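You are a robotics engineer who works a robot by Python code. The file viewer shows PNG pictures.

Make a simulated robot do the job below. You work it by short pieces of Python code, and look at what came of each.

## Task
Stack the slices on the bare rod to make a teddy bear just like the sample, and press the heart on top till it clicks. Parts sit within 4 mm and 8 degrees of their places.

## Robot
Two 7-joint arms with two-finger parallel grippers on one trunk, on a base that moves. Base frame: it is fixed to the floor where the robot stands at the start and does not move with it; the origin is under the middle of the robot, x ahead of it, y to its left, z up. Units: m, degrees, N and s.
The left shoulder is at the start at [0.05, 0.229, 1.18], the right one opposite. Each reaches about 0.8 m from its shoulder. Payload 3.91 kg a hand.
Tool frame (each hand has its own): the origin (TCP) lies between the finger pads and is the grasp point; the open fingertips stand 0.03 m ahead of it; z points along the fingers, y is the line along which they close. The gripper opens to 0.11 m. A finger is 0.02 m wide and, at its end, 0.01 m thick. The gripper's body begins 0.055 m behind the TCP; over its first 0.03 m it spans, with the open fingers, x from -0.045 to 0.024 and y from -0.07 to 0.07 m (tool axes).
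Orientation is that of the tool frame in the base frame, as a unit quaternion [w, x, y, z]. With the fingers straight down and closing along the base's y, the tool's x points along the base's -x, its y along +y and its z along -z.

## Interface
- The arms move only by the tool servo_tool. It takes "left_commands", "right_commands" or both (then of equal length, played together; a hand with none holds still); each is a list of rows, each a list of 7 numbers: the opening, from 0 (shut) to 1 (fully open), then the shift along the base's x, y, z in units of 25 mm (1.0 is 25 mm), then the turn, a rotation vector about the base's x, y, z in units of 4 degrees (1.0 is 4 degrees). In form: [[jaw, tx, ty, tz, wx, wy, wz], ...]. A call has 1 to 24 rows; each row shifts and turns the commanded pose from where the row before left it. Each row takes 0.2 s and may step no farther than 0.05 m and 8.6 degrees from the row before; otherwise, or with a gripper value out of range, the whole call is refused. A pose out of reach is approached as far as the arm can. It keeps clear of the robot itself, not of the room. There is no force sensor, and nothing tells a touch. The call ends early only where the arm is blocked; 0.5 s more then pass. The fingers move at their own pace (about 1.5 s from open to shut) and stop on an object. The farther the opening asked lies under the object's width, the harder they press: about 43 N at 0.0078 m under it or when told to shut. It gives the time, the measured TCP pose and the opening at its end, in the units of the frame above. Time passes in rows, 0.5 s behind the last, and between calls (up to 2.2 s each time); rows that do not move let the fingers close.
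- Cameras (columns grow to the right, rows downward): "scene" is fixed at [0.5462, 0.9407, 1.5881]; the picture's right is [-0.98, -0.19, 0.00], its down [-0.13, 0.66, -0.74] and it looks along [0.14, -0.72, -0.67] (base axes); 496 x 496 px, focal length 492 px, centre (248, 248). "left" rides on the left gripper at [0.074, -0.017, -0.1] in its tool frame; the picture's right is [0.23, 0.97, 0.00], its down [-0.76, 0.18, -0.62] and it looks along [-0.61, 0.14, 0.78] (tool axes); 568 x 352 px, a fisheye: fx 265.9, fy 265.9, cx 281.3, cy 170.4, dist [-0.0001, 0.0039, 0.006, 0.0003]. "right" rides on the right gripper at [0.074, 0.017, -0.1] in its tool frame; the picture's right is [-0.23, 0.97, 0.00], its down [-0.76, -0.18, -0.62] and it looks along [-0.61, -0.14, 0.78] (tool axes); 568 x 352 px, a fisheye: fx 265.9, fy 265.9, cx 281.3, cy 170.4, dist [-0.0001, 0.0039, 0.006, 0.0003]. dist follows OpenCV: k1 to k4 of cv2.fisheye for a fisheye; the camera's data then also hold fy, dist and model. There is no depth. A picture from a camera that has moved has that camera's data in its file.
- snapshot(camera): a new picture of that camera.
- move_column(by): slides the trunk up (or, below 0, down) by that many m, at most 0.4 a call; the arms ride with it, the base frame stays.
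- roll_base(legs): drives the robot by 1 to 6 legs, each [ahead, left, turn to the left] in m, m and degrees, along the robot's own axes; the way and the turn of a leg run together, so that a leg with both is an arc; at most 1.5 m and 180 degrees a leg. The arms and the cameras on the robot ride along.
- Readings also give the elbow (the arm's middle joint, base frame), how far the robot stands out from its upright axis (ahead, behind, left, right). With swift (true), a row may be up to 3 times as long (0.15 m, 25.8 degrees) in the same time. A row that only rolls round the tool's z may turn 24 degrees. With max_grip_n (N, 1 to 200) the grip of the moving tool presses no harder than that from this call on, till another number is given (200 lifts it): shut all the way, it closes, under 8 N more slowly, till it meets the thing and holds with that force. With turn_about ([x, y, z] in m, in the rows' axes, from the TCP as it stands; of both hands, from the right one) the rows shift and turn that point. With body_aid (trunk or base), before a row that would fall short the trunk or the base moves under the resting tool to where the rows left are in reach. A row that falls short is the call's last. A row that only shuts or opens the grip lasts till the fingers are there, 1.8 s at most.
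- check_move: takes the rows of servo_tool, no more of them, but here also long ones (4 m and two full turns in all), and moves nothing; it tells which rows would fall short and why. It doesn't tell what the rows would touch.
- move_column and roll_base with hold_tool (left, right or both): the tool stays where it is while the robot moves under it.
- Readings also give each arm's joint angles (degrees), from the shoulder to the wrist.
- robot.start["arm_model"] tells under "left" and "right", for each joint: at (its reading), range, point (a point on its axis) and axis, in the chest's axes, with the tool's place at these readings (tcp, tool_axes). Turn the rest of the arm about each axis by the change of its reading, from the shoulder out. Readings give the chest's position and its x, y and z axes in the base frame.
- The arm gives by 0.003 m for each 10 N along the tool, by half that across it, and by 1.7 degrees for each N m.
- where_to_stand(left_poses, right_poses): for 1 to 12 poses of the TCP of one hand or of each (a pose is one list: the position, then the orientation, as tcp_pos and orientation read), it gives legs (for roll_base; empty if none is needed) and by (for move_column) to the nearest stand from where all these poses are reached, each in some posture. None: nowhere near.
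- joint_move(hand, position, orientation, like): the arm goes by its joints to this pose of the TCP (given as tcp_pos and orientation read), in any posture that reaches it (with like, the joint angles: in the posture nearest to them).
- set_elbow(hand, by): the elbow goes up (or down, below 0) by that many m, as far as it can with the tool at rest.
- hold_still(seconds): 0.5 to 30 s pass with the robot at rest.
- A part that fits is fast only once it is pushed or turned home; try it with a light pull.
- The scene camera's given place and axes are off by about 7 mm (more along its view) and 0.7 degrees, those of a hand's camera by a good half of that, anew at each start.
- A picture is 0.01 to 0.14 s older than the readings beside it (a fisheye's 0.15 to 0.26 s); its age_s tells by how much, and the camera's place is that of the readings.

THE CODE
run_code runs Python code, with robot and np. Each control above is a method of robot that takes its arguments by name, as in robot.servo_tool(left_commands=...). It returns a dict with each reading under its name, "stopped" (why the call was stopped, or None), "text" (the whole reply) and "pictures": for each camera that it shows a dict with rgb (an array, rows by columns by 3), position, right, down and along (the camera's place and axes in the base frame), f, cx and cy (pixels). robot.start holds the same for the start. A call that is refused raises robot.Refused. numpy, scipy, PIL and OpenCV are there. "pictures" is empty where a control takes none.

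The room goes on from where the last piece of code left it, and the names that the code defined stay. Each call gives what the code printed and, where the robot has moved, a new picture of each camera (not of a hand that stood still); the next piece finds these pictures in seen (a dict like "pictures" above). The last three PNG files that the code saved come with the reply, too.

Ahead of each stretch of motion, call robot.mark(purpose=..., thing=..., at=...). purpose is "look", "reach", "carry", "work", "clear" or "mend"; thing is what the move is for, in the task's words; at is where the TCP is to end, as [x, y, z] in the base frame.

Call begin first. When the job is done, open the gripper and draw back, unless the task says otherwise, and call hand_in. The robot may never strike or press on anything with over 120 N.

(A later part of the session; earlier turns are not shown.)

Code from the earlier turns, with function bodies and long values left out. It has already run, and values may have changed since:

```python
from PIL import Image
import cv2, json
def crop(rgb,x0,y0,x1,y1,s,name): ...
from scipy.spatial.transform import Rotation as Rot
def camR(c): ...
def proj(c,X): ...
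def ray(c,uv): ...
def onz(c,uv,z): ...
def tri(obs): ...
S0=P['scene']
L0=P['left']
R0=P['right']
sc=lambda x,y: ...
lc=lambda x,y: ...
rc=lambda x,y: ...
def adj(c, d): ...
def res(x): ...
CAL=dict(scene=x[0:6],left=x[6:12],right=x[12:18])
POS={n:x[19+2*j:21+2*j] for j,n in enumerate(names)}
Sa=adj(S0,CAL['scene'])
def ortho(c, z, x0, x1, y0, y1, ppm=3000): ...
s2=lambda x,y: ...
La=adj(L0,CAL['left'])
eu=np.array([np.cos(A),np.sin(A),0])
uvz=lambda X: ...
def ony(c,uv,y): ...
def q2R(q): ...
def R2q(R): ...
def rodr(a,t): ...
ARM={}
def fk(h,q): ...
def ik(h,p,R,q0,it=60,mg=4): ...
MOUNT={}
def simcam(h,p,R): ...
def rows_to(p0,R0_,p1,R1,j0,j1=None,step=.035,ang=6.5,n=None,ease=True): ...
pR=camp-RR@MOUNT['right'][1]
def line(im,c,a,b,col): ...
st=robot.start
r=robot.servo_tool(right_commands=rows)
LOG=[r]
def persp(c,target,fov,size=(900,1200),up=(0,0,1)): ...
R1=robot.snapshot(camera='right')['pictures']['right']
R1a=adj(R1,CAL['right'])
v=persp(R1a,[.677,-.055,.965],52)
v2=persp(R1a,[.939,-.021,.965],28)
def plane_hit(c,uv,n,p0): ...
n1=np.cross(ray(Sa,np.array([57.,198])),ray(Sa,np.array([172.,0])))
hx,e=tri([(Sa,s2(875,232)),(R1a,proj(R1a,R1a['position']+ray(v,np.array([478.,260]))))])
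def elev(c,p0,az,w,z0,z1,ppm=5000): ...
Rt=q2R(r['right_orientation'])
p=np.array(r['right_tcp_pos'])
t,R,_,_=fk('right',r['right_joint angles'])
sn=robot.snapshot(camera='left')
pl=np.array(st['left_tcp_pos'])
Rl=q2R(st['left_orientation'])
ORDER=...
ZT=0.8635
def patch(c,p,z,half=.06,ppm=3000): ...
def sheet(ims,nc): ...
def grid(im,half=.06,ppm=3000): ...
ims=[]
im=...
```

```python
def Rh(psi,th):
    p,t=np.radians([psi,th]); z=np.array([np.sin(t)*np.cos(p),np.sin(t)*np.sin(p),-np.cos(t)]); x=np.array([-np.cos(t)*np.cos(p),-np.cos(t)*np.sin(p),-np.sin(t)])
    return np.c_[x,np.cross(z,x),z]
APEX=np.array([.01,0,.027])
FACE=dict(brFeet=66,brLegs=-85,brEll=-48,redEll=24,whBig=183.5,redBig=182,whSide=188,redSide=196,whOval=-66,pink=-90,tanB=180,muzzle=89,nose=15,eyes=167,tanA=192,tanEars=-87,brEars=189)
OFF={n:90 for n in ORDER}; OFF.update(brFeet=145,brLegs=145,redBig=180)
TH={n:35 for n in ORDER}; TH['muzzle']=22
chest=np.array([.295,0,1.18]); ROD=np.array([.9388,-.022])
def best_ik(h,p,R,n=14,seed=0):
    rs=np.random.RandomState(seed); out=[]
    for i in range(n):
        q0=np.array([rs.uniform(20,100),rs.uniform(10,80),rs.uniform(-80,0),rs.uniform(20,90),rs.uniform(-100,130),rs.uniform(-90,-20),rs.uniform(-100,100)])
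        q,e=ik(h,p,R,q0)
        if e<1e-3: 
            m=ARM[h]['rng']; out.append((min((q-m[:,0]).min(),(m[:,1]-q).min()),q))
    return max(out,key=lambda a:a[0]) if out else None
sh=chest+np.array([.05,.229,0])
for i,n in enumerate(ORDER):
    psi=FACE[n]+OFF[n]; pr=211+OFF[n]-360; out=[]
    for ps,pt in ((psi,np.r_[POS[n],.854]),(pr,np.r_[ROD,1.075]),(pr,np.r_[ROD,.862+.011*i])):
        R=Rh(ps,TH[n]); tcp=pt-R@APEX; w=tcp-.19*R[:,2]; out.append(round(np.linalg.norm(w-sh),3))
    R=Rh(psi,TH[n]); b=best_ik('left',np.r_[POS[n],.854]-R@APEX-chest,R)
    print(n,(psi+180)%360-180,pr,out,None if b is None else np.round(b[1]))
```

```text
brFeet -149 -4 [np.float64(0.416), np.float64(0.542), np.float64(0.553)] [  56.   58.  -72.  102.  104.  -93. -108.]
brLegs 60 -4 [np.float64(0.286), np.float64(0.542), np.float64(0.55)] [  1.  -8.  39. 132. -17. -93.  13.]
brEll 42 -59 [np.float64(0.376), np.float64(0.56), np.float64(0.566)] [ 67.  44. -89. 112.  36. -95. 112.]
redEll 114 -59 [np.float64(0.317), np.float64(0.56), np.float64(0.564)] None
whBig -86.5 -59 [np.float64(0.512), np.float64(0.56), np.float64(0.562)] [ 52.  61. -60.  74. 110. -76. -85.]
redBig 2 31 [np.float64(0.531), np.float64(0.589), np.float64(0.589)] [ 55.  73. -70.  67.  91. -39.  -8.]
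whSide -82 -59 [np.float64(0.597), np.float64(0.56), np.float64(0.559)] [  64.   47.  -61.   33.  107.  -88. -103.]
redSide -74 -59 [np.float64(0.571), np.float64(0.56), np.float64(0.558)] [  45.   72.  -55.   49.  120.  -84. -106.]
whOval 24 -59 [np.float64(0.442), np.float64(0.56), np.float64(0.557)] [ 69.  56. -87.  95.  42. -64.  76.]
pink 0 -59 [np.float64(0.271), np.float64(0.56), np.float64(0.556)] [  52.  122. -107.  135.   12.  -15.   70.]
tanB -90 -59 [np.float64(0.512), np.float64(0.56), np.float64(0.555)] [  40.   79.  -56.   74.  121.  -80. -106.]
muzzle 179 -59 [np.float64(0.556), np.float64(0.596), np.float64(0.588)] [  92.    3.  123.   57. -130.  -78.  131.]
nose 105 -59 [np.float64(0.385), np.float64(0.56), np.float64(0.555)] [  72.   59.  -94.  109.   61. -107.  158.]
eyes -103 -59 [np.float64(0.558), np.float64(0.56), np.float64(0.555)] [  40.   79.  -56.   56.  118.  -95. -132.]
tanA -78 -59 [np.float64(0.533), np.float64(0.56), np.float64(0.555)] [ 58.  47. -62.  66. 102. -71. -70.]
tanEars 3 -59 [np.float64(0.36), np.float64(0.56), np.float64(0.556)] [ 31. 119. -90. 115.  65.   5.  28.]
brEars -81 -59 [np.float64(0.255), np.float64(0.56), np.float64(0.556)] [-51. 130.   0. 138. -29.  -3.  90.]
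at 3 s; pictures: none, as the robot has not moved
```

```python
from scipy.ndimage import gaussian_filter1d
# hand state: [apex x,y,z, psi, theta, jaw]
def st2pose(s):
    R=Rh(s[3],s[4]); return np.array(s[:3])-R@APEX,R
def plan(s0,wps,v=.04,w=8.0,rnd=.25,ease=True):
    W=np.array([s0]+[list(x) for x in wps],float)
    pts=[]
    # polyline with rounded corners
    def seglen(a,b):
        pa,Ra_=st2pose(a);pb,Rb=st2pose(b)
        return max(np.linalg.norm(pb-pa)/v,np.linalg.norm(b[:3]-a[:3])/v,np.hypot(b[3]-a[3],b[4]-a[4])/w,1e-6)
    Ls=[seglen(W[i],W[i+1]) for i in range(len(W)-1)]
    cur=W[0]; pts=[W[0]]
    for i in range(1,len(W)-1):
        r_=rnd*2*min(Ls[i-1],Ls[i]); a=W[i]+(W[i-1]-W[i])*min(.5,r_/Ls[i-1]); b=W[i]+(W[i+1]-W[i])*min(.5,r_/Ls[i])
        pts+=list(np.linspace(cur,a,40)[1:])
        pts+=[(1-t)**2*a+2*t*(1-t)*W[i]+t*t*b for t in np.linspace(0,1,30)[1:]]; cur=b
    pts+=list(np.linspace(cur,W[-1],40)[1:]); pts=np.array(pts)
    d=np.r_[0,np.cumsum([seglen(pts[i],pts[i+1]) for i in range(len(pts)-1)])]
    n=int(np.ceil(d[-1]-1e-3)); n=max(n,1)
    wt=np.ones(n)
    if ease and n>=3: wt=np.r_[.55,np.ones(n-1),.45]
    ts=np.cumsum(wt)/wt.sum()*d[-1]
    return np.array([[np.interp(t,d,pts[:,k]) for k in range(6)] for t in ts])
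def torows(s0,S):
    rows=[];p0,R0_=st2pose(s0)
    for s_ in S:
        p1,R1_=st2pose(s_); rv=np.degrees(Rot.from_matrix(R1_@R0_.T).as_rotvec())
        rows.append([float(np.clip(s_[5],0,1)),*map(float,(p1-p0)/.025),*map(float,rv/4)]); p0,R0_=p1,R1_
    return rows
p0=(np.array(st['left_tcp_pos'])+ARM['left']['tcp']+st['chest position']+L0['position']-Rh(0,0)@np.array([.074,-.017,-.1]))/3
CUR=np.r_[p0+Rh(0,0)@APEX,0,0,1.]
print(CUR)
tg=[POS['brFeet'][0]-.295,POS['brFeet'][1],.935,-149,35,.8]
S=plan(CUR,[tg]); rows=torows(CUR,S); print(len(rows))
print(robot.check_move(left_commands=rows)['text'])
```

```text
[0.4247 0.3872 1.0678 0.     0.     1.    ]
21
every row is in reach
at 3 s; pictures: scene
```

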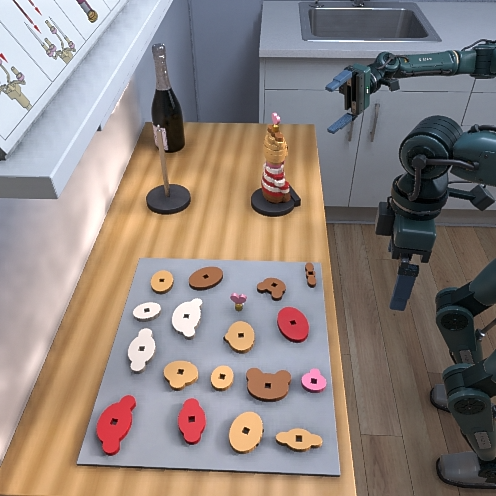

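```python
def longrows(s0,wps,maxang=75):
    S=[];a=np.array(s0,float)
    for b in wps:
        b=np.array(b,float); n=int(np.ceil(max(abs(b[3]-a[3])/maxang,1))); S+=list(np.linspace(a,b,n+1)[1:]); a=b
    return torows(s0,S)
def sft(s): s=np.array(s,float); s[0]-=.295; return s
seq=[[*POS['brFeet'],.935,-149,35,1],[*POS['brFeet'],.855,-149,35,1],[*POS['brFeet'],.93,-149,35,1],[*ROD,1.08,-4,35,1],[*ROD,.865,-4,35,1],[ROD[0]-.06,ROD[1]+.02,.93,-4,35,1],[*POS['brLegs'],.93,60,35,1],[*POS['brLegs'],.855,60,35,1],[*POS['brLegs'],.95,60,35,1],[*ROD,1.08,-4,35,1],[*ROD,.875,-4,35,1],[*POS['brEll'],.93,42,35,1],[*POS['brEll'],.855,42,35,1],[*ROD,1.08,-59,35,1],[*ROD,.885,-59,35,1]]
rows_=longrows(CUR,[sft(s_) for s_ in seq]); print(len(rows_))
print(robot.check_move(left_commands=rows_)['text'])
```

```text
18
left hand would fall short: row 6, 7, 8, 9, 12, 13, 14, 15, 16, 17, 18 (row 6: joint 1, 2 at its end (1 is at the shoulder); short by 0.134 m and 45.0 degrees; another posture of the arm reaches the last pose; with body_aid the robot looks for a place from which the rows are in reach)
at 3 s; pictures: scene
```

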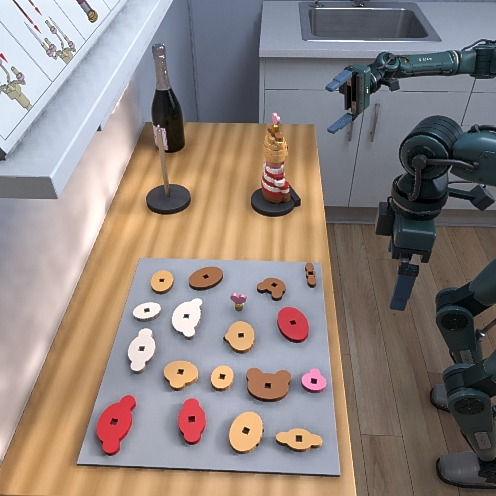

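```python
def family(h,p,R,q0,steps=60):
    # self-motion curve through q0
    out=[]
    q0,e=ik(h,p,R,q0,mg=1)
    for sg in (1,-1):
        q=q0.copy(); prev=None; seq=[]
        for k in range(steps):
            t,Rc,pts,axs=fk(h,q); J=np.r_[np.cross(axs,t-pts).T,.3*axs.T]; nv=np.linalg.svd(J)[2][-1]
            if prev is None: nv=nv*sg*np.sign(nv[2])
            elif nv@prev<0: nv=-nv
            prev=nv; q2,e=ik(h,p,R,q+6*nv,mg=1)
            if e>1e-3 or np.linalg.norm(q2-q)<1: break
            q=q2; seq.append(q)
        out=seq[::-1]+out if sg==-1 else [q0]+seq
    return out
tg=np.array([POS['brFeet'][0]-.295,POS['brFeet'][1],.945,-149,35,1.])
pt,Rt=st2pose(tg); ch=np.array(r['chest position'])
fam=family('left',pt-ch,Rt,[56,58,-72,102,104,-93,-108])
for q in fam[::3]: print(np.round(q),fk('left',q)[2][3]+ch)
qc=np.array(r['left_joint angles'])
ql=min(fam,key=lambda q:abs(q[0]-62)); print('like',ql)
for t in np.linspace(0,1,9):
    p_,R_,pts,_=fk('left',qc+(ql-qc)*t); print(round(t,2),p_+ch,pts[3]+ch,pts[5]+ch)
```

```text
[ 124.   49. -146.  107.  140.  -72. -122.] [0.2353 0.4565 1.2869]
[ 117.   54. -136.  107.  134.  -76. -117.] [0.2288 0.472  1.2596]
[ 109.   58. -124.  107.  129.  -81. -112.] [0.2224 0.484  1.2294]
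[  99.   61. -111.  107.  124.  -86. -109.] [0.2172 0.4908 1.2016]
[  88.   62.  -98.  107.  120.  -90. -106.] [0.213  0.494  1.1758]
[  78.   62.  -85.  107.  117.  -95. -104.] [0.2094 0.4943 1.1506]
[  67.   61.  -72.  107.  113. -100. -101.] [0.2061 0.4918 1.1248]
[  57.   59.  -59.  107.  110. -105.  -99.] [0.2032 0.4858 1.097 ]
[  48.   55.  -46.  107.  106. -111.  -97.] [0.2008 0.4747 1.066 ]
like [  60.4582   59.7575  -62.9833  107.2762  111.0591 -103.0481  -99.9205]
0.0 [0.4346 0.3877 1.0951] [0.1542 0.4932 1.3104] [0.4345 0.3877 1.2851]
0.12 [0.3998 0.4325 1.0849] [0.1135 0.5136 1.2917] [0.4051 0.4424 1.2746]
0.25 [0.3688 0.4522 1.0616] [0.084  0.5284 1.2606] [0.3805 0.4798 1.2492]
0.38 [0.3475 0.4477 1.0315] [0.0692 0.5371 1.222 ] [0.367  0.4965 1.2141]
0.5 [0.3376 0.4224 1.0024] [0.0708 0.5394 1.1814] [0.3675 0.4911 1.177 ]
0.62 [0.3364 0.3818 0.9805] [0.0883 0.5354 1.1449] [0.3804 0.4645 1.1458]
0.75 [0.3393 0.3332 0.969 ] [0.1193 0.5252 1.1178] [0.4006 0.4197 1.1266]
0.88 [0.3418 0.2838 0.9674] [0.1596 0.5093 1.1042] [0.421  0.3617 1.1215]
1.0 [0.3414 0.2405 0.9729] [0.2042 0.4883 1.1065] [0.4347 0.2966 1.1286]
at 3 s; pictures: none, as the robot has not moved
```

```python
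fw=lambda psi:np.array([np.cos(np.radians(psi)),np.sin(np.radians(psi)),0.])
tg=np.r_[np.r_[POS['brFeet'],.94]-np.array([.295,0,0])-.03*fw(-149),-149,35,1.]
pt,Rt=st2pose(tg)
robot.mark(purpose='reach',thing='first slice (small brown one with feet)',at=[float(pt[0]+.295),float(pt[1]),float(pt[2])])
r=robot.joint_move(hand='left',position=[float(v) for v in pt],orientation=R2q(Rt),like=[72,62,-78,107,115,-95,-102]); print(r['text']); print(pt,R2q(Rt))
LOG.append(r)
```

```text
clock: 7.2
left_tcp_pos: [0.3662, 0.2563, 0.9695]
left_orientation: [0.08, 0.919, 0.255, -0.29]
left_gripper_width: 0.1101
left_joint angles: [69.5, 59.4, -73.8, 100.1, 112.9, -101.3, -106.3]
left_elbow: [0.2127, 0.489, 1.126]
right_tcp_pos: [0.5544, -0.2148, 1.0437]
right_orientation: [0.189, 0.233, 0.741, 0.601]
right_gripper_width: 0.11
right_joint angles: [43.7, 60.4, -46.9, 97.3, -50.6, 31.0, -152.2]
right_elbow: [0.1751, -0.4907, 1.0723]
trunk travel left (down, up): [-0.4, 0.103]
robot x, y, heading: [-0.0005, -0.0025, -0.0]
stands out: [0.587, 0.295, 0.553, 0.562]
chest position: [0.0005, 0.0003, 1.1827]
chest axes: [[1.0, 0.0, 0.0], [0.0, 1.0, 0.0], [0.0, 0.0, 1.0]]
[0.3671 0.256  0.9679] [0.08036012953683588, 0.9190306974822599, 0.2548697691562632, -0.289769265858764]
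at 7 s; pictures: scene, left
```

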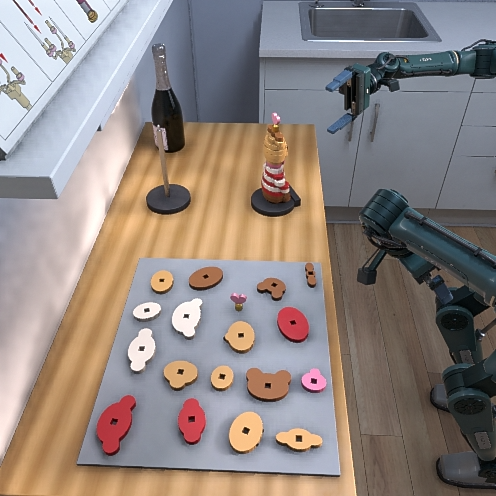

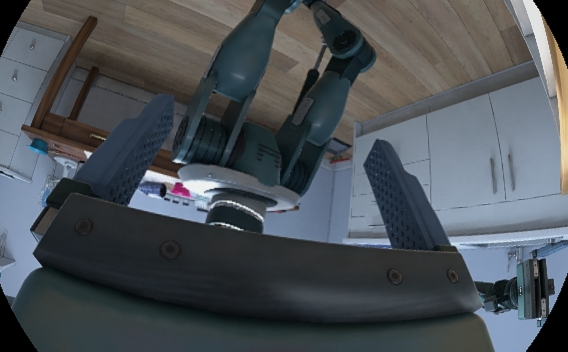

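```python
CUR=tg.copy(); L1=seen['left']; L1a=adj(L1,CAL['left']); S2=adj(seen['scene'],CAL['scene'])
im=cv2.resize(L1['rgb'],None,fx=3,fy=3,interpolation=cv2.INTER_CUBIC); im=np.clip(255*(im/255.)**.6,0,255).astype(np.uint8)
for X,col in [((.195,-.14,.48),(255,0,0)),((.195,.14,.48),(255,0,0)),((.24,-.14,.48),(0,255,0)),((.14,-.14,.48),(0,0,255)),((.15,0,.85),(255,255,0)),((.2,0,.85),(255,0,255)),((.1,0,.85),(0,255,255))]:
    u_=proj(L1a,X)*3; cv2.circle(im,(int(u_[0]),int(u_[1])),5,col,-1)
Image.fromarray(im).save('a.png')
print(tri([(L1a,np.array([343.,41])),(Sa,np.array([1362,962])/3)]))
rows_=longrows(CUR,[sft(s_) for s_ in seq[1:]]); print(len(rows_))
print(robot.check_move(left_commands=rows_)['text'])
```

```text
(array([ 0.1393, -0.09  ,  0.4674]), [array([0. , 2.1]), array([-1.2,  1.7])])
16
every row is in reach
at 7 s; pictures: scene, a.png
```

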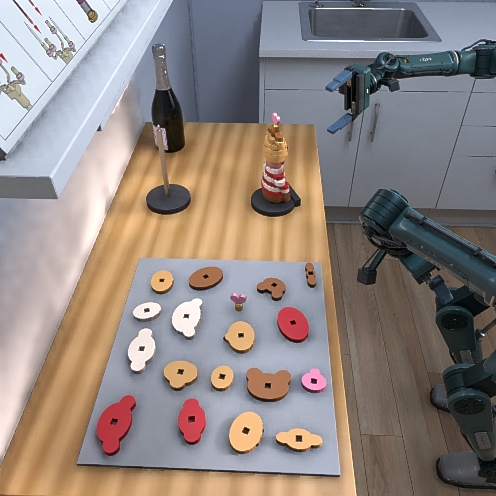

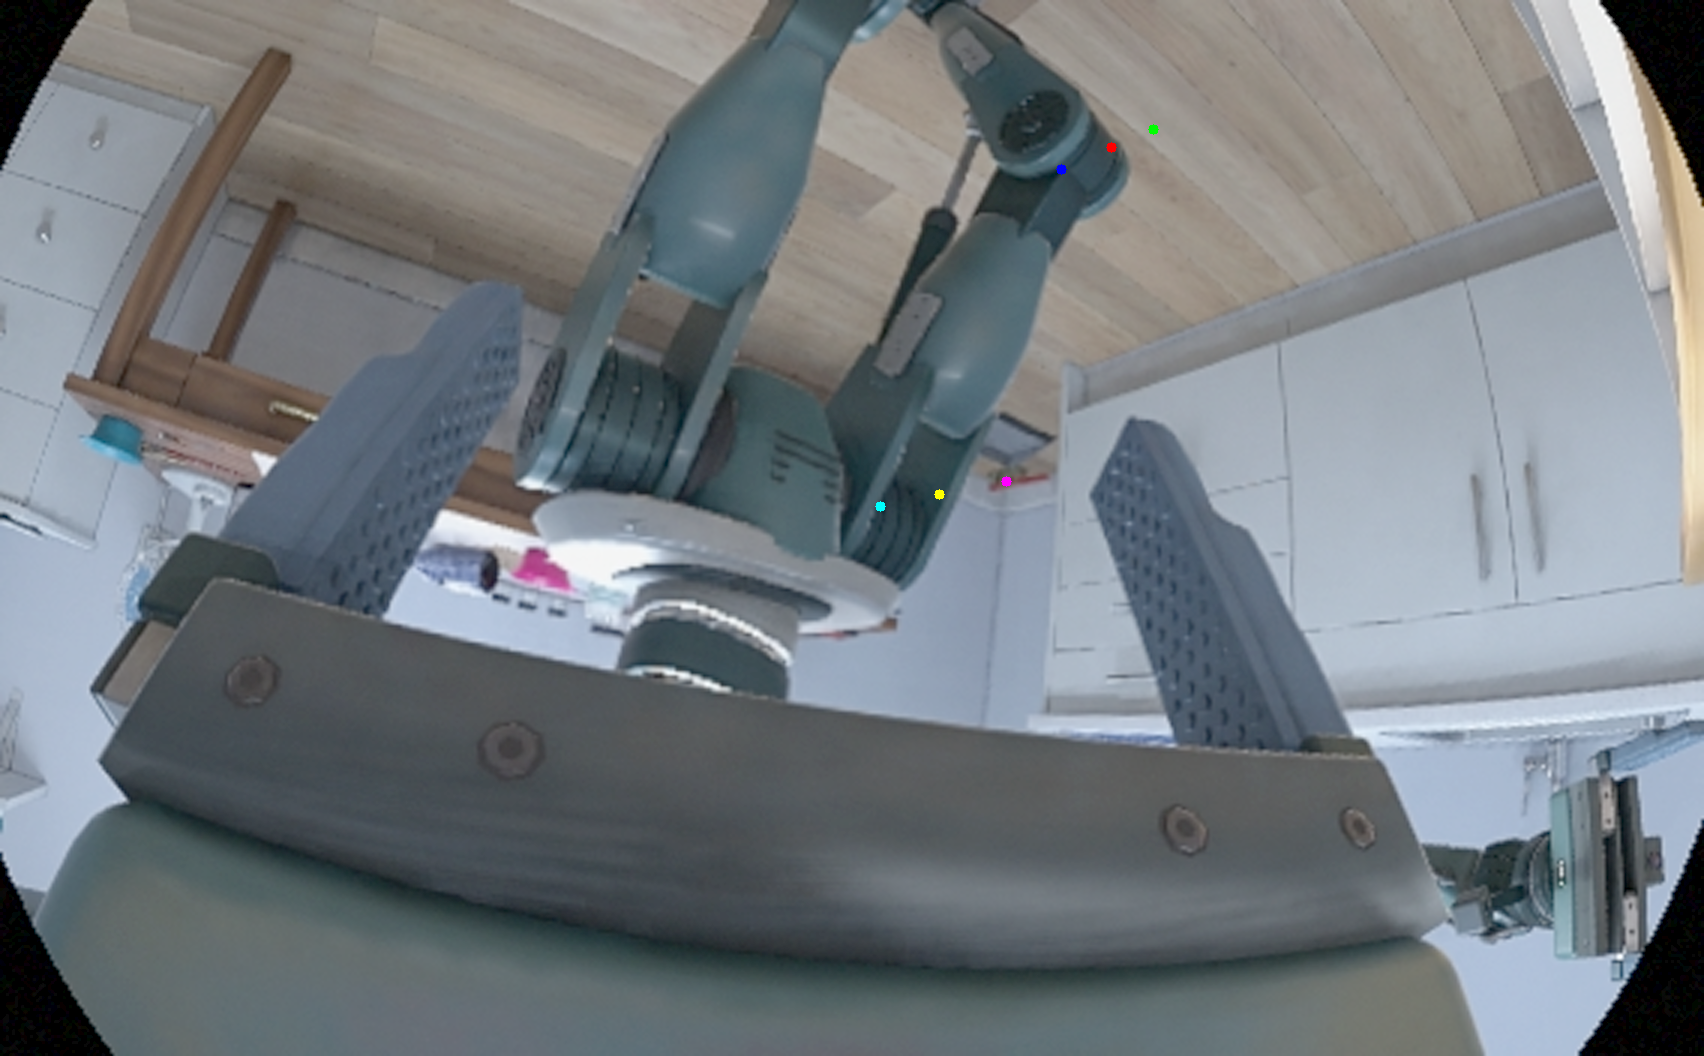

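```python
r=robot.roll_base(legs=[[0.30,0,0]]); print(r['text']); LOG.append(r)
```

```text
clock: 13.4
left_tcp_pos: [0.6372, 0.2557, 0.9675]
left_orientation: [0.08, 0.919, 0.257, -0.29]
left_gripper_width: 0.1101
left_joint angles: [69.4, 59.4, -73.8, 99.9, 112.9, -101.3, -106.3]
left_elbow: [0.4854, 0.4857, 1.1251]
right_tcp_pos: [0.8245, -0.215, 1.0446]
right_orientation: [0.189, 0.233, 0.741, 0.601]
right_gripper_width: 0.11
right_joint angles: [43.7, 60.4, -46.9, 97.3, -50.6, 31.0, -152.2]
right_elbow: [0.4458, -0.4905, 1.0721]
trunk travel left (down, up): [-0.403, 0.1]
robot x, y, heading: [0.2699, -0.0022, 0.0]
stands out: [0.587, 0.295, 0.553, 0.562]
chest position: [0.2704, 0.0001, 1.1834]
chest axes: [[1.0, 0.0, 0.0], [0.0, 1.0, 0.0], [0.0, 0.0, 1.0]]
stopped in leg 1: the robot was blocked (the scanner: something stands in the base's way); the commanded pose is now the measured one
at 13 s; pictures: scene, right, left
```

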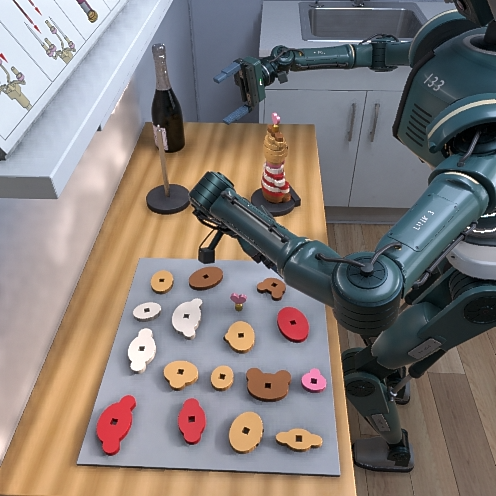

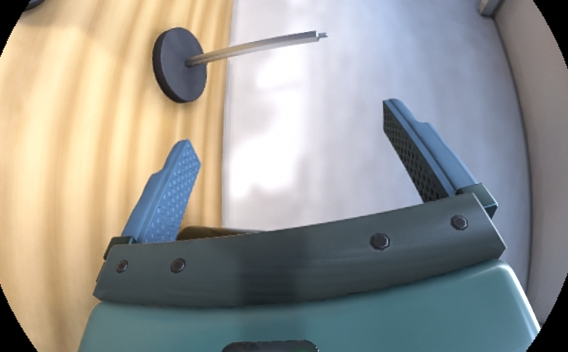

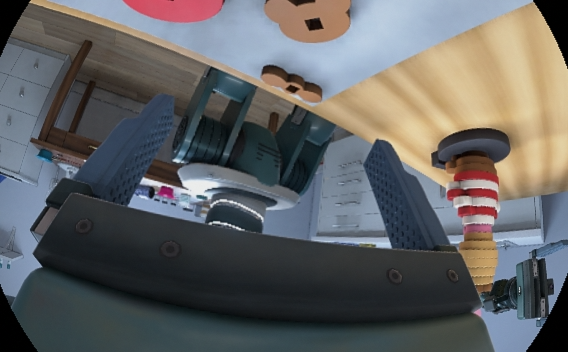

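```python
R2=seen['right'];L2=seen['left'];S3=seen['scene']; R2a=adj(R2,CAL['right'])
SH={ # ellipses: (f,s,rf,rs)
'brFeet':[(0,0,18.5,25),(19,17,12,10),(19,-17,12,10)],'brLegs':[(0,0,24.5,35),(19.5,24,14,14),(19.5,-24,14,14)],
'brEll':[(0,0,27,37)],'redEll':[(0,0,27.5,40)],'whBig':[(0,0,27,38),(12,37.5,11,11),(12,-37.5,11,11)],
'redBig':[(0,0,26,36),(9,37,13,13),(9,-37,13,13)],'whSide':[(0,0,24,32),(0,35,12,12),(0,-35,12,12)],
'redSide':[(0,0,22,29),(0,26,12,12),(0,-26,12,12)],'whOval':[(0,0,20.5,26.5)],'pink':[(0,0,17,21),(17,0,9,9)],'tanB':[(0,0,19,23)],
'muzzle':[(0,0,23,30),(20,0,12,13)],'nose':[(0,0,25,34),(22,0,8,8)],'eyes':[(0,0,25,34)],'tanA':[(0,0,23,30)],
'tanEars':[(0,0,17,22),(0,24,9,12),(0,-24,9,12)],'brEars':[(0,0,9.5,9.5),(0,20,9,13),(0,-20,9,13)]}
SYM={'brEll','redEll','whSide','redSide','whOval','tanB','tanA','tanEars','brEars'}
def support(n,ang):
    d=np.array([np.cos(np.radians(ang)),np.sin(np.radians(ang))]); best=None
    for f,s_,a,b in SH[n]:
        h=np.hypot(a*d[0],b*d[1]); p=np.array([f+a*a*d[0]/h,s_+b*b*d[1]/h])
        if best is None or p@d>best@d: best=p
    return best
def gripgeo(n,off):
    # returns width, centre along closing axis, contact offsets along hand azimuth (mm)
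    y=np.array([-np.sin(np.radians(off)),np.cos(np.radians(off))]); x=np.array([y[1],-y[0]])
    a=support(n,off+90);b=support(n,off-90); return (a-b)@y,(a+b)@y/2,a@x,b@x
def wr(pt,psi,th,sh): R=Rh(psi,th); return np.linalg.norm(pt-R@APEX-.19*R[:,2]-sh)
for dy in (0,-.05,-.09):
    sh=np.array([.32-dy*.139,.229+dy,1.183]); print('dy',dy)
    for i,n in enumerate(ORDER):
        o=[]
        for off in range(60,200,5):
            g=gripgeo(n,off)
            if abs(g[2]-g[3])>6: continue
            for th in ((35,40) if i<11 else (10,15,20,25,30,35)):
                for fl in ((0,180) if n in SYM else (0,)):
                    a=wr(np.r_[POS[n],.854],FACE[n]+fl+off,th,sh); b=max(wr(np.r_[ROD,z],211+off,th,sh) for z in (1.075,.862+.011*i))
                    o.append((round(max(a,b),3),off,th,fl,round(a,3),round(b,3)))
        if n in('brEll','whBig','redBig','whSide','redSide','muzzle','eyes','tanA'): print('  ',n,[tuple(map(float,t)) for t in sorted(o)[:2]])
v2=persp(R2a,[.939,-.022,.965],48); Image.fromarray(v2['rgb']).save('a.png')
v3=persp(R2a,[.939,-.022,1.04],10,(900,900)); Image.fromarray(v3['rgb']).save('b.png')
v4=persp(R2a,[.939,-.022,.868],8,(900,900)); Image.fromarray(v4['rgb']).save('c.png')
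```

```text
dy 0
   brEll [(0.574, 95.0, 40.0, 0.0, 0.405, 0.574), (0.575, 95.0, 40.0, 180.0, 0.575, 0.574)]
   whBig [(0.57, 95.0, 40.0, 0.0, 0.533, 0.57), (0.577, 90.0, 40.0, 0.0, 0.544, 0.577)]
   redBig [(0.605, 180.0, 40.0, 0.0, 0.541, 0.605), (0.611, 180.0, 35.0, 0.0, 0.549, 0.611)]
   whSide [(0.574, 90.0, 40.0, 180.0, 0.567, 0.574), (0.577, 95.0, 35.0, 180.0, 0.574, 0.577)]
   redSide [(0.558, 100.0, 40.0, 180.0, 0.522, 0.558), (0.565, 95.0, 40.0, 180.0, 0.511, 0.565)]
   muzzle [(0.597, 110.0, 25.0, 0.0, 0.597, 0.596), (0.597, 130.0, 25.0, 0.0, 0.597, 0.593)]
   eyes [(0.577, 95.0, 35.0, 0.0, 0.568, 0.577), (0.584, 90.0, 35.0, 0.0, 0.572, 0.584)]
   tanA [(0.572, 100.0, 35.0, 0.0, 0.537, 0.572), (0.577, 95.0, 35.0, 0.0, 0.547, 0.577)]
dy -0.05
   brEll [(0.557, 95.0, 40.0, 0.0, 0.391, 0.557), (0.563, 170.0, 40.0, 0.0, 0.542, 0.563)]
   whBig [(0.553, 95.0, 40.0, 0.0, 0.553, 0.553), (0.562, 95.0, 35.0, 0.0, 0.544, 0.562)]
   redBig [(0.574, 180.0, 40.0, 0.0, 0.57, 0.574), (0.581, 180.0, 35.0, 0.0, 0.578, 0.581)]
   whSide [(0.566, 85.0, 40.0, 180.0, 0.559, 0.566), (0.569, 90.0, 35.0, 180.0, 0.569, 0.566)]
   redSide [(0.54, 100.0, 40.0, 180.0, 0.538, 0.54), (0.547, 95.0, 40.0, 180.0, 0.527, 0.547)]
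   muzzle [(0.595, 105.0, 20.0, 0.0, 0.595, 0.595), (0.595, 175.0, 25.0, 0.0, 0.593, 0.595)]
   eyes [(0.564, 170.0, 35.0, 0.0, 0.489, 0.564), (0.571, 175.0, 35.0, 0.0, 0.479, 0.571)]
   tanA [(0.553, 100.0, 35.0, 0.0, 0.547, 0.553), (0.559, 95.0, 35.0, 0.0, 0.557, 0.559)]
dy -0.09
   brEll [(0.541, 170.0, 40.0, 0.0, 0.534, 0.541), (0.541, 170.0, 40.0, 180.0, 0.455, 0.541)]
   whBig [(0.554, 180.0, 40.0, 0.0, 0.409, 0.554), (0.561, 180.0, 35.0, 0.0, 0.418, 0.561)]
   redBig [(0.595, 180.0, 40.0, 0.0, 0.595, 0.552), (0.602, 180.0, 35.0, 0.0, 0.602, 0.559)]
   whSide [(0.55, 180.0, 40.0, 0.0, 0.496, 0.55), (0.558, 180.0, 35.0, 0.0, 0.506, 0.558)]
   redSide [(0.539, 175.0, 40.0, 0.0, 0.491, 0.539), (0.543, 95.0, 40.0, 180.0, 0.543, 0.536)]
   muzzle [(0.596, 105.0, 15.0, 0.0, 0.595, 0.596), (0.596, 180.0, 20.0, 0.0, 0.596, 0.592)]
   eyes [(0.543, 170.0, 35.0, 0.0, 0.522, 0.543), (0.55, 175.0, 35.0, 0.0, 0.512, 0.55)]
   tanA [(0.543, 170.0, 35.0, 0.0, 0.453, 0.543), (0.55, 175.0, 35.0, 0.0, 0.451, 0.55)]
at 13 s; pictures: a.png, b.png, c.png
```

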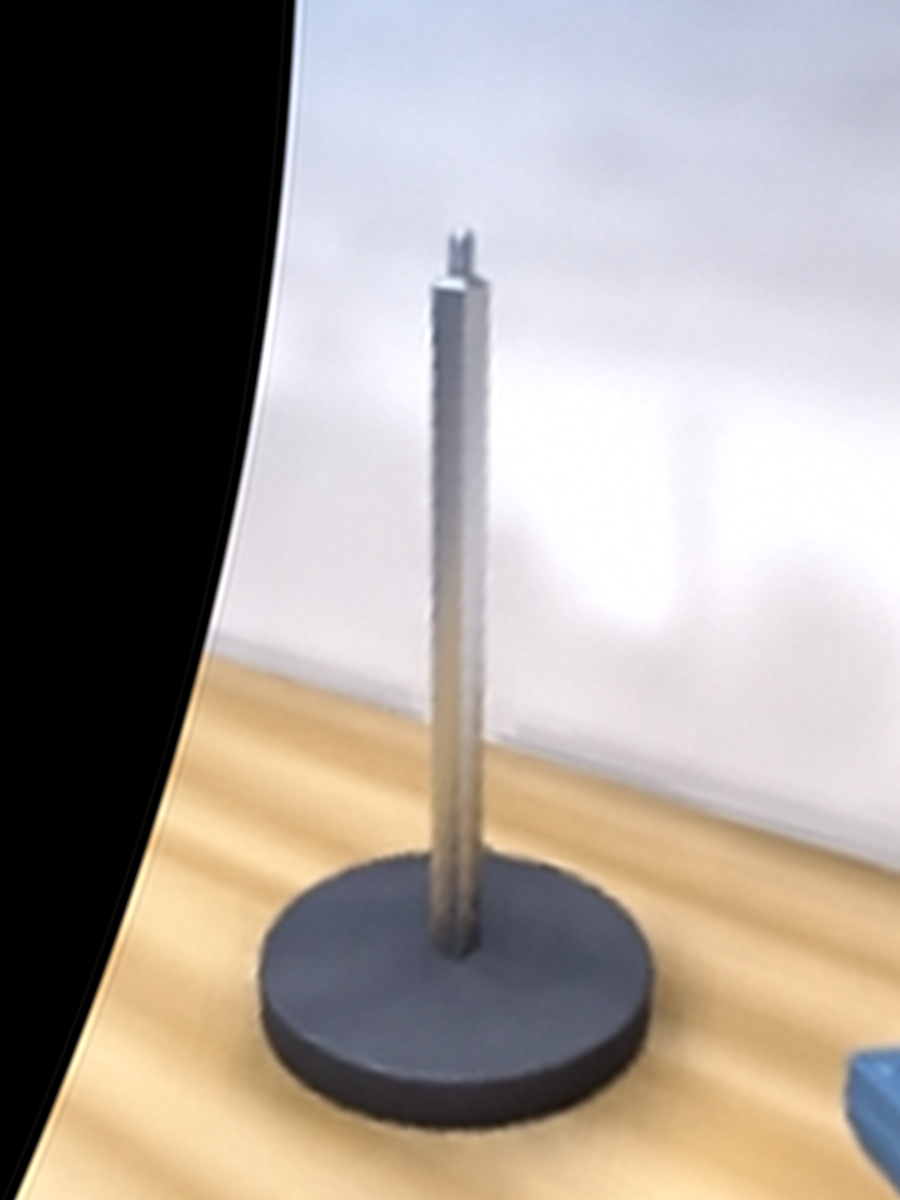

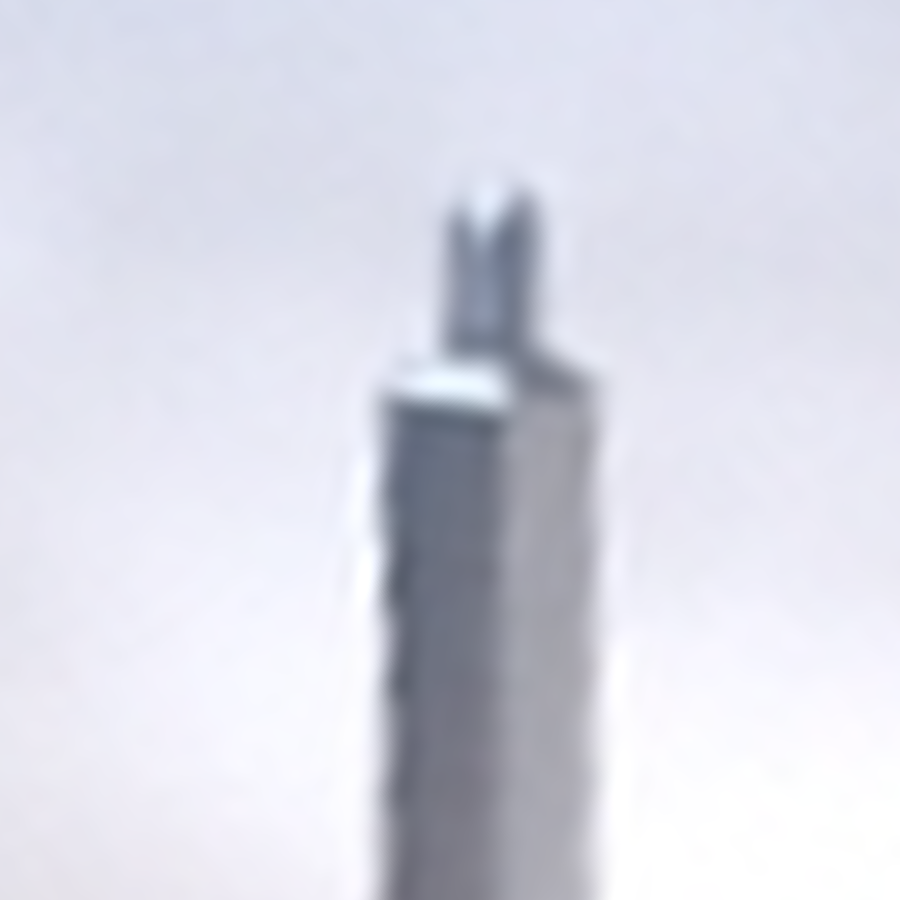

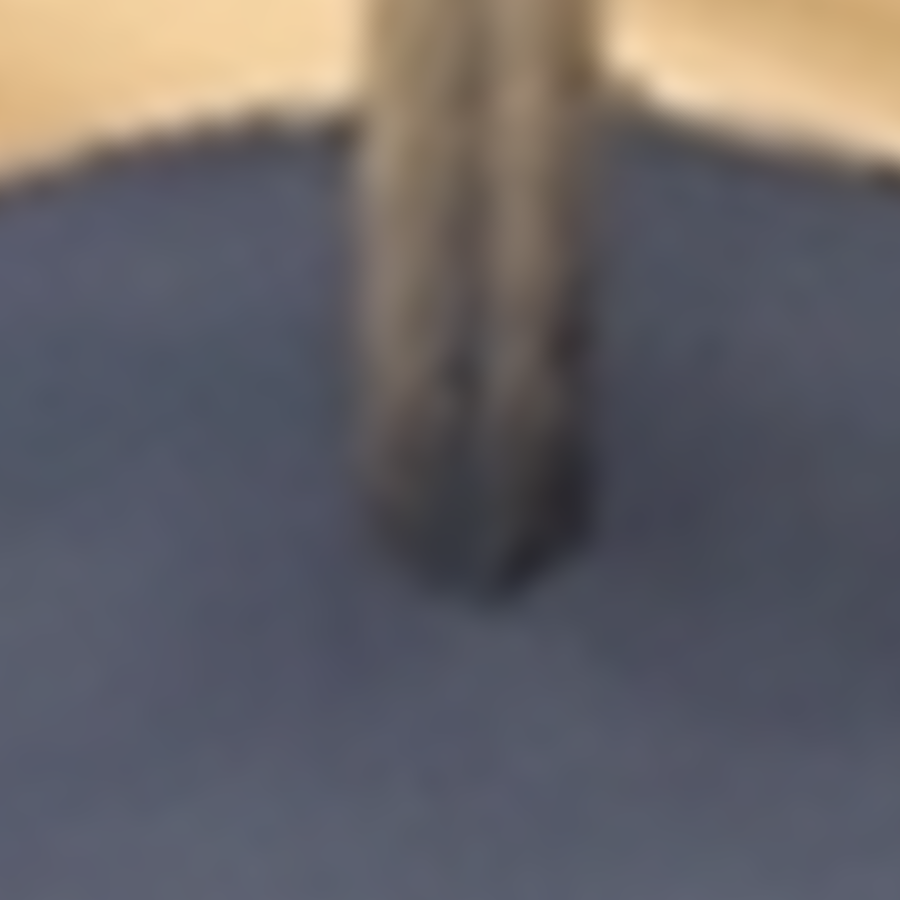

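```python
F=187.5; SAMP=np.array([.678,-.062])
def elbow_circle(w,sh,swiv):
    d=w-sh;L=np.linalg.norm(d);e=d/L; a=(L*L+.3106**2-.3007**2)/(2*L); h=np.sqrt(max(.3106**2-a*a,0))
    left=np.cross([0,0,1],e);left/=np.linalg.norm(left);up=np.cross(e,left)
    return sh+a*e+h*(np.cos(np.radians(swiv))*left+np.sin(np.radians(swiv))*up)
SP=np.array([[*(SAMP+k*np.array([-.515,.857])),z] for k,z in [(.033,1.047),(.035,1.03),(.016,1.08),(0,1.087),(.034,1.0)]]+[[*(SAMP+np.array([.857,.515])*.025),1.02],[*(SAMP+np.array([.3,.95])*.031),1.02]])
def segdist(P_,a,b):
    t=np.clip((P_-a)@(b-a)/((b-a)@(b-a)),0,1); return np.linalg.norm(P_-a-t[:,None]*(b-a),axis=1).min()
for dy in (0,-.05):
    sh=np.array([.32-dy*.139,.229+dy,1.183]); print('dy',dy)
    for i,n in enumerate(ORDER):
        o=[]
        for off in range(60,200,5):
            g=gripgeo(n,off)
            if abs(g[2]-g[3])>(5 if off%90 else .5): continue
            for th in ((35,) if i<11 else (15,20,25,30,35)):
                for fl in ((0,180) if n in SYM else (0,)):
                    a=wr(np.r_[POS[n],.854],FACE[n]+fl+off,th,sh); b=max(wr(np.r_[ROD,z],F+off,th,sh) for z in (1.075,.862+.011*i))
                    R=Rh(F+off,th); w=np.r_[ROD,.862+.011*i]-R@APEX-.19*R[:,2]
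                    o.append((round(max(a,b),3),off,th,round((FACE[n]+fl+off+180)%360-180),round(a,3),round(b,3),round(segdist(SP,w,elbow_circle(w,sh,0)),3)))
        print('  ',n,[tuple(map(float,t)) for t in sorted(o)[:3]])
```

```text
dy 0
   brFeet [(0.568, 150.0, 35.0, -144.0, 0.436, 0.568, 0.146), (0.569, 145.0, 35.0, -149.0, 0.44, 0.569, 0.154), (0.571, 140.0, 35.0, -154.0, 0.443, 0.571, 0.162)]
   brLegs [(0.566, 150.0, 35.0, 65.0, 0.31, 0.566, 0.149), (0.566, 155.0, 35.0, 70.0, 0.316, 0.566, 0.142), (0.568, 160.0, 35.0, 75.0, 0.322, 0.568, 0.135)]
   brEll [(0.576, 175.0, 35.0, -53.0, 0.423, 0.576, 0.121), (0.576, 175.0, 35.0, 127.0, 0.549, 0.576, 0.121), (0.581, 180.0, 35.0, -48.0, 0.414, 0.581, 0.116)]
   redEll [(0.574, 175.0, 35.0, -161.0, 0.421, 0.574, 0.127), (0.574, 175.0, 35.0, 19.0, 0.219, 0.574, 0.127), (0.579, 180.0, 35.0, -156.0, 0.421, 0.579, 0.121)]
   whBig [(0.577, 180.0, 35.0, 4.0, 0.393, 0.577, 0.123), (0.616, 95.0, 35.0, -82.0, 0.525, 0.616, 0.194), (0.626, 90.0, 35.0, -86.0, 0.534, 0.626, 0.197)]
   redBig [(0.575, 180.0, 35.0, 2.0, 0.549, 0.575, 0.126), (0.701, 95.0, 35.0, -83.0, 0.701, 0.615, 0.197), (0.709, 90.0, 35.0, -88.0, 0.709, 0.624, 0.2)]
   whSide [(0.575, 180.0, 35.0, 8.0, 0.473, 0.575, 0.13), (0.614, 95.0, 35.0, -77.0, 0.609, 0.614, 0.199), (0.614, 95.0, 35.0, 103.0, 0.574, 0.614, 0.199)]
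   redSide [(0.569, 175.0, 35.0, 11.0, 0.438, 0.569, 0.139), (0.575, 180.0, 35.0, 16.0, 0.433, 0.575, 0.133), (0.581, 185.0, 35.0, 21.0, 0.429, 0.581, 0.127)]
   whOval [(0.574, 175.0, 35.0, -71.0, 0.574, 0.569, 0.142), (0.575, 180.0, 35.0, -66.0, 0.564, 0.575, 0.137), (0.581, 185.0, 35.0, -61.0, 0.554, 0.581, 0.131)]
   pink [(0.559, 160.0, 35.0, 70.0, 0.25, 0.559, 0.166), (0.561, 165.0, 35.0, 75.0, 0.256, 0.561, 0.159), (0.565, 170.0, 35.0, 80.0, 0.262, 0.565, 0.152)]
   tanB [(0.559, 160.0, 35.0, -20.0, 0.406, 0.559, 0.17), (0.559, 160.0, 35.0, 160.0, 0.535, 0.559, 0.17), (0.561, 165.0, 35.0, -15.0, 0.397, 0.561, 0.163)]
   muzzle [(0.581, 185.0, 35.0, -86.0, 0.579, 0.581, 0.145), (0.585, 175.0, 30.0, -96.0, 0.581, 0.585, 0.166), (0.587, 170.0, 30.0, -101.0, 0.587, 0.581, 0.172)]
   nose [(0.569, 175.0, 35.0, -170.0, 0.516, 0.569, 0.161), (0.575, 180.0, 35.0, -165.0, 0.517, 0.575, 0.156), (0.581, 185.0, 35.0, -160.0, 0.518, 0.581, 0.151)]
   eyes [(0.569, 175.0, 35.0, -18.0, 0.439, 0.569, 0.167), (0.575, 180.0, 35.0, -13.0, 0.43, 0.575, 0.162), (0.581, 185.0, 35.0, -8.0, 0.421, 0.581, 0.157)]
   tanA [(0.565, 170.0, 35.0, 2.0, 0.449, 0.565, 0.179), (0.569, 175.0, 35.0, 7.0, 0.449, 0.569, 0.173), (0.575, 180.0, 35.0, 12.0, 0.45, 0.575, 0.168)]
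   tanEars [(0.575, 180.0, 35.0, -87.0, 0.514, 0.575, 0.174), (0.575, 180.0, 35.0, 93.0, 0.344, 0.575, 0.174), (0.589, 180.0, 30.0, -87.0, 0.498, 0.589, 0.183)]
   brEars [(0.569, 175.0, 35.0, -176.0, 0.386, 0.569, 0.186), (0.569, 175.0, 35.0, 4.0, 0.197, 0.569, 0.186), (0.575, 180.0, 35.0, -171.0, 0.384, 0.575, 0.181)]
dy -0.05
   brFeet [(0.546, 150.0, 35.0, -144.0, 0.441, 0.546, 0.146), (0.547, 145.0, 35.0, -149.0, 0.444, 0.547, 0.154), (0.55, 140.0, 35.0, -154.0, 0.446, 0.55, 0.162)]
   brLegs [(0.543, 150.0, 35.0, 65.0, 0.33, 0.543, 0.15), (0.543, 155.0, 35.0, 70.0, 0.335, 0.543, 0.142), (0.543, 160.0, 35.0, 75.0, 0.34, 0.543, 0.136)]
   brEll [(0.549, 175.0, 35.0, -53.0, 0.432, 0.549, 0.123), (0.549, 175.0, 35.0, 127.0, 0.537, 0.549, 0.123), (0.554, 180.0, 35.0, -48.0, 0.422, 0.554, 0.119)]
   redEll [(0.547, 175.0, 35.0, -161.0, 0.434, 0.547, 0.128), (0.547, 175.0, 35.0, 19.0, 0.233, 0.547, 0.128), (0.552, 180.0, 35.0, -156.0, 0.435, 0.552, 0.124)]
   whBig [(0.55, 180.0, 35.0, 4.0, 0.405, 0.55, 0.127), (0.6, 95.0, 35.0, -82.0, 0.544, 0.6, 0.215), (0.61, 90.0, 35.0, -86.0, 0.553, 0.61, 0.195)]
   redBig [(0.578, 180.0, 35.0, 2.0, 0.578, 0.548, 0.13), (0.73, 95.0, 35.0, -83.0, 0.73, 0.599, 0.22), (0.738, 90.0, 35.0, -88.0, 0.738, 0.608, 0.204)]
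   whSide [(0.547, 180.0, 35.0, 8.0, 0.49, 0.547, 0.133), (0.598, 95.0, 35.0, 103.0, 0.578, 0.598, 0.224), (0.608, 90.0, 35.0, 98.0, 0.569, 0.608, 0.21)]
   redSide [(0.542, 175.0, 35.0, 11.0, 0.47, 0.542, 0.141), (0.547, 180.0, 35.0, 16.0, 0.464, 0.547, 0.136), (0.552, 185.0, 35.0, 21.0, 0.459, 0.552, 0.131)]
   whOval [(0.561, 190.0, 35.0, -56.0, 0.561, 0.559, 0.13), (0.571, 185.0, 35.0, -61.0, 0.571, 0.552, 0.135), (0.58, 180.0, 35.0, -66.0, 0.58, 0.547, 0.139)]
   pink [(0.534, 160.0, 35.0, 70.0, 0.272, 0.534, 0.166), (0.536, 165.0, 35.0, 75.0, 0.276, 0.536, 0.159), (0.538, 170.0, 35.0, 80.0, 0.281, 0.538, 0.154)]
   tanB [(0.534, 160.0, 35.0, -20.0, 0.438, 0.534, 0.17), (0.536, 165.0, 35.0, -15.0, 0.429, 0.536, 0.164), (0.538, 170.0, 35.0, -10.0, 0.42, 0.538, 0.158)]
   muzzle [(0.582, 185.0, 25.0, -86.0, 0.582, 0.582, 0.169), (0.586, 190.0, 25.0, -81.0, 0.576, 0.586, 0.164), (0.587, 190.0, 30.0, -81.0, 0.587, 0.572, 0.156)]
   nose [(0.542, 175.0, 35.0, -170.0, 0.528, 0.542, 0.163), (0.547, 180.0, 35.0, -165.0, 0.53, 0.547, 0.158), (0.552, 185.0, 35.0, -160.0, 0.532, 0.552, 0.154)]
   eyes [(0.542, 175.0, 35.0, -18.0, 0.479, 0.542, 0.169), (0.547, 180.0, 35.0, -13.0, 0.469, 0.547, 0.164), (0.552, 185.0, 35.0, -8.0, 0.46, 0.552, 0.16)]
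   tanA [(0.538, 170.0, 35.0, 2.0, 0.449, 0.538, 0.18), (0.542, 175.0, 35.0, 7.0, 0.448, 0.542, 0.175), (0.547, 180.0, 35.0, 12.0, 0.448, 0.547, 0.17)]
   tanEars [(0.547, 180.0, 35.0, 93.0, 0.372, 0.547, 0.177), (0.555, 180.0, 35.0, -87.0, 0.555, 0.547, 0.177), (0.562, 180.0, 30.0, -87.0, 0.538, 0.562, 0.187)]
   brEars [(0.542, 175.0, 35.0, -176.0, 0.379, 0.542, 0.188), (0.542, 175.0, 35.0, 4.0, 0.187, 0.542, 0.188), (0.547, 180.0, 35.0, -171.0, 0.378, 0.547, 0.183)]
at 13 s; pictures: none, as the robot has not moved
```

```python
for h,rr,c in [('left',st,L0),('left',LOG[1],L1),('left',LOG[2],L2),('right',st,R0),('right',LOG[0],R1),('right',LOG[2],R2)]:
    Rt=q2R(rr[h+'_orientation']);p=np.array(rr[h+'_tcp_pos']); t,Rf,_,_=fk(h,rr[h+'_joint angles']); t=t+rr['chest position']
    M0=MOUNT[h][0]
    print(h,'cam in tool',Rt.T@(c['position']-p)*1000,'rot',np.degrees(Rot.from_matrix(Rt.T@camR(c)@M0.T).as_rotvec()),'| fk-tcp',(t-p)*1000,np.degrees(Rot.from_matrix(Rf@Rt.T).as_rotvec()),'| cam in fk',Rf.T@(c['position']-t)*1000)
crop(L2['rgb'],240,0,380,110,10,'a.png')
crop(L2['rgb'],410,110,540,310,6,'b.png')
```

```text
left cam in tool [  73.6339  -16.8528 -101.8   ] rot [0. 0. 0.] | fk-tcp [-0.1607 -0.8623  1.7061] [ 0.0082 -0.1251 -0.0565] | cam in fk [  73.2369  -16.0492 -100.2563]
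left cam in tool [ 75.6658 -16.4201 -99.2664] rot [ 0.0673  0.142  -0.1571] | fk-tcp [ 1.443  -0.3255 -1.0363] [ 0.0168 -0.1401  0.0398] | cam in fk [ 74.4191 -17.3219 -99.3554]
left cam in tool [  74.4501  -17.557  -102.1263] rot [ 0.0709  0.0952 -0.0194] | fk-tcp [0.6798 0.6586 0.9444] [-0.0269 -0.03    0.026 ] | cam in fk [  74.256   -17.2633 -100.8227]
right cam in tool [  74.1977   16.3    -101.2486] rot [0. 0. 0.] | fk-tcp [ 0.0712 -0.7573  0.2121] [ 0.1109  0.0978 -0.0033] | cam in fk [  74.4426   17.2483 -100.8766]
right cam in tool [  73.6687   16.221  -101.2103] rot [-0.1966  0.0085 -0.2202] | fk-tcp [ 0.5643  0.336  -0.3867] [-0.0875 -0.1153  0.0427] | cam in fk [  73.9179   16.6547 -101.8638]
right cam in tool [ 73.1081  15.9322 -99.8758] rot [-0.1702 -0.0404 -0.0159] | fk-tcp [ 0.3201  0.4461 -0.3153] [-0.0121 -0.0322  0.032 ] | cam in fk [  73.1469   16.1923 -100.4445]
at 13 s; pictures: a.png, b.png
```

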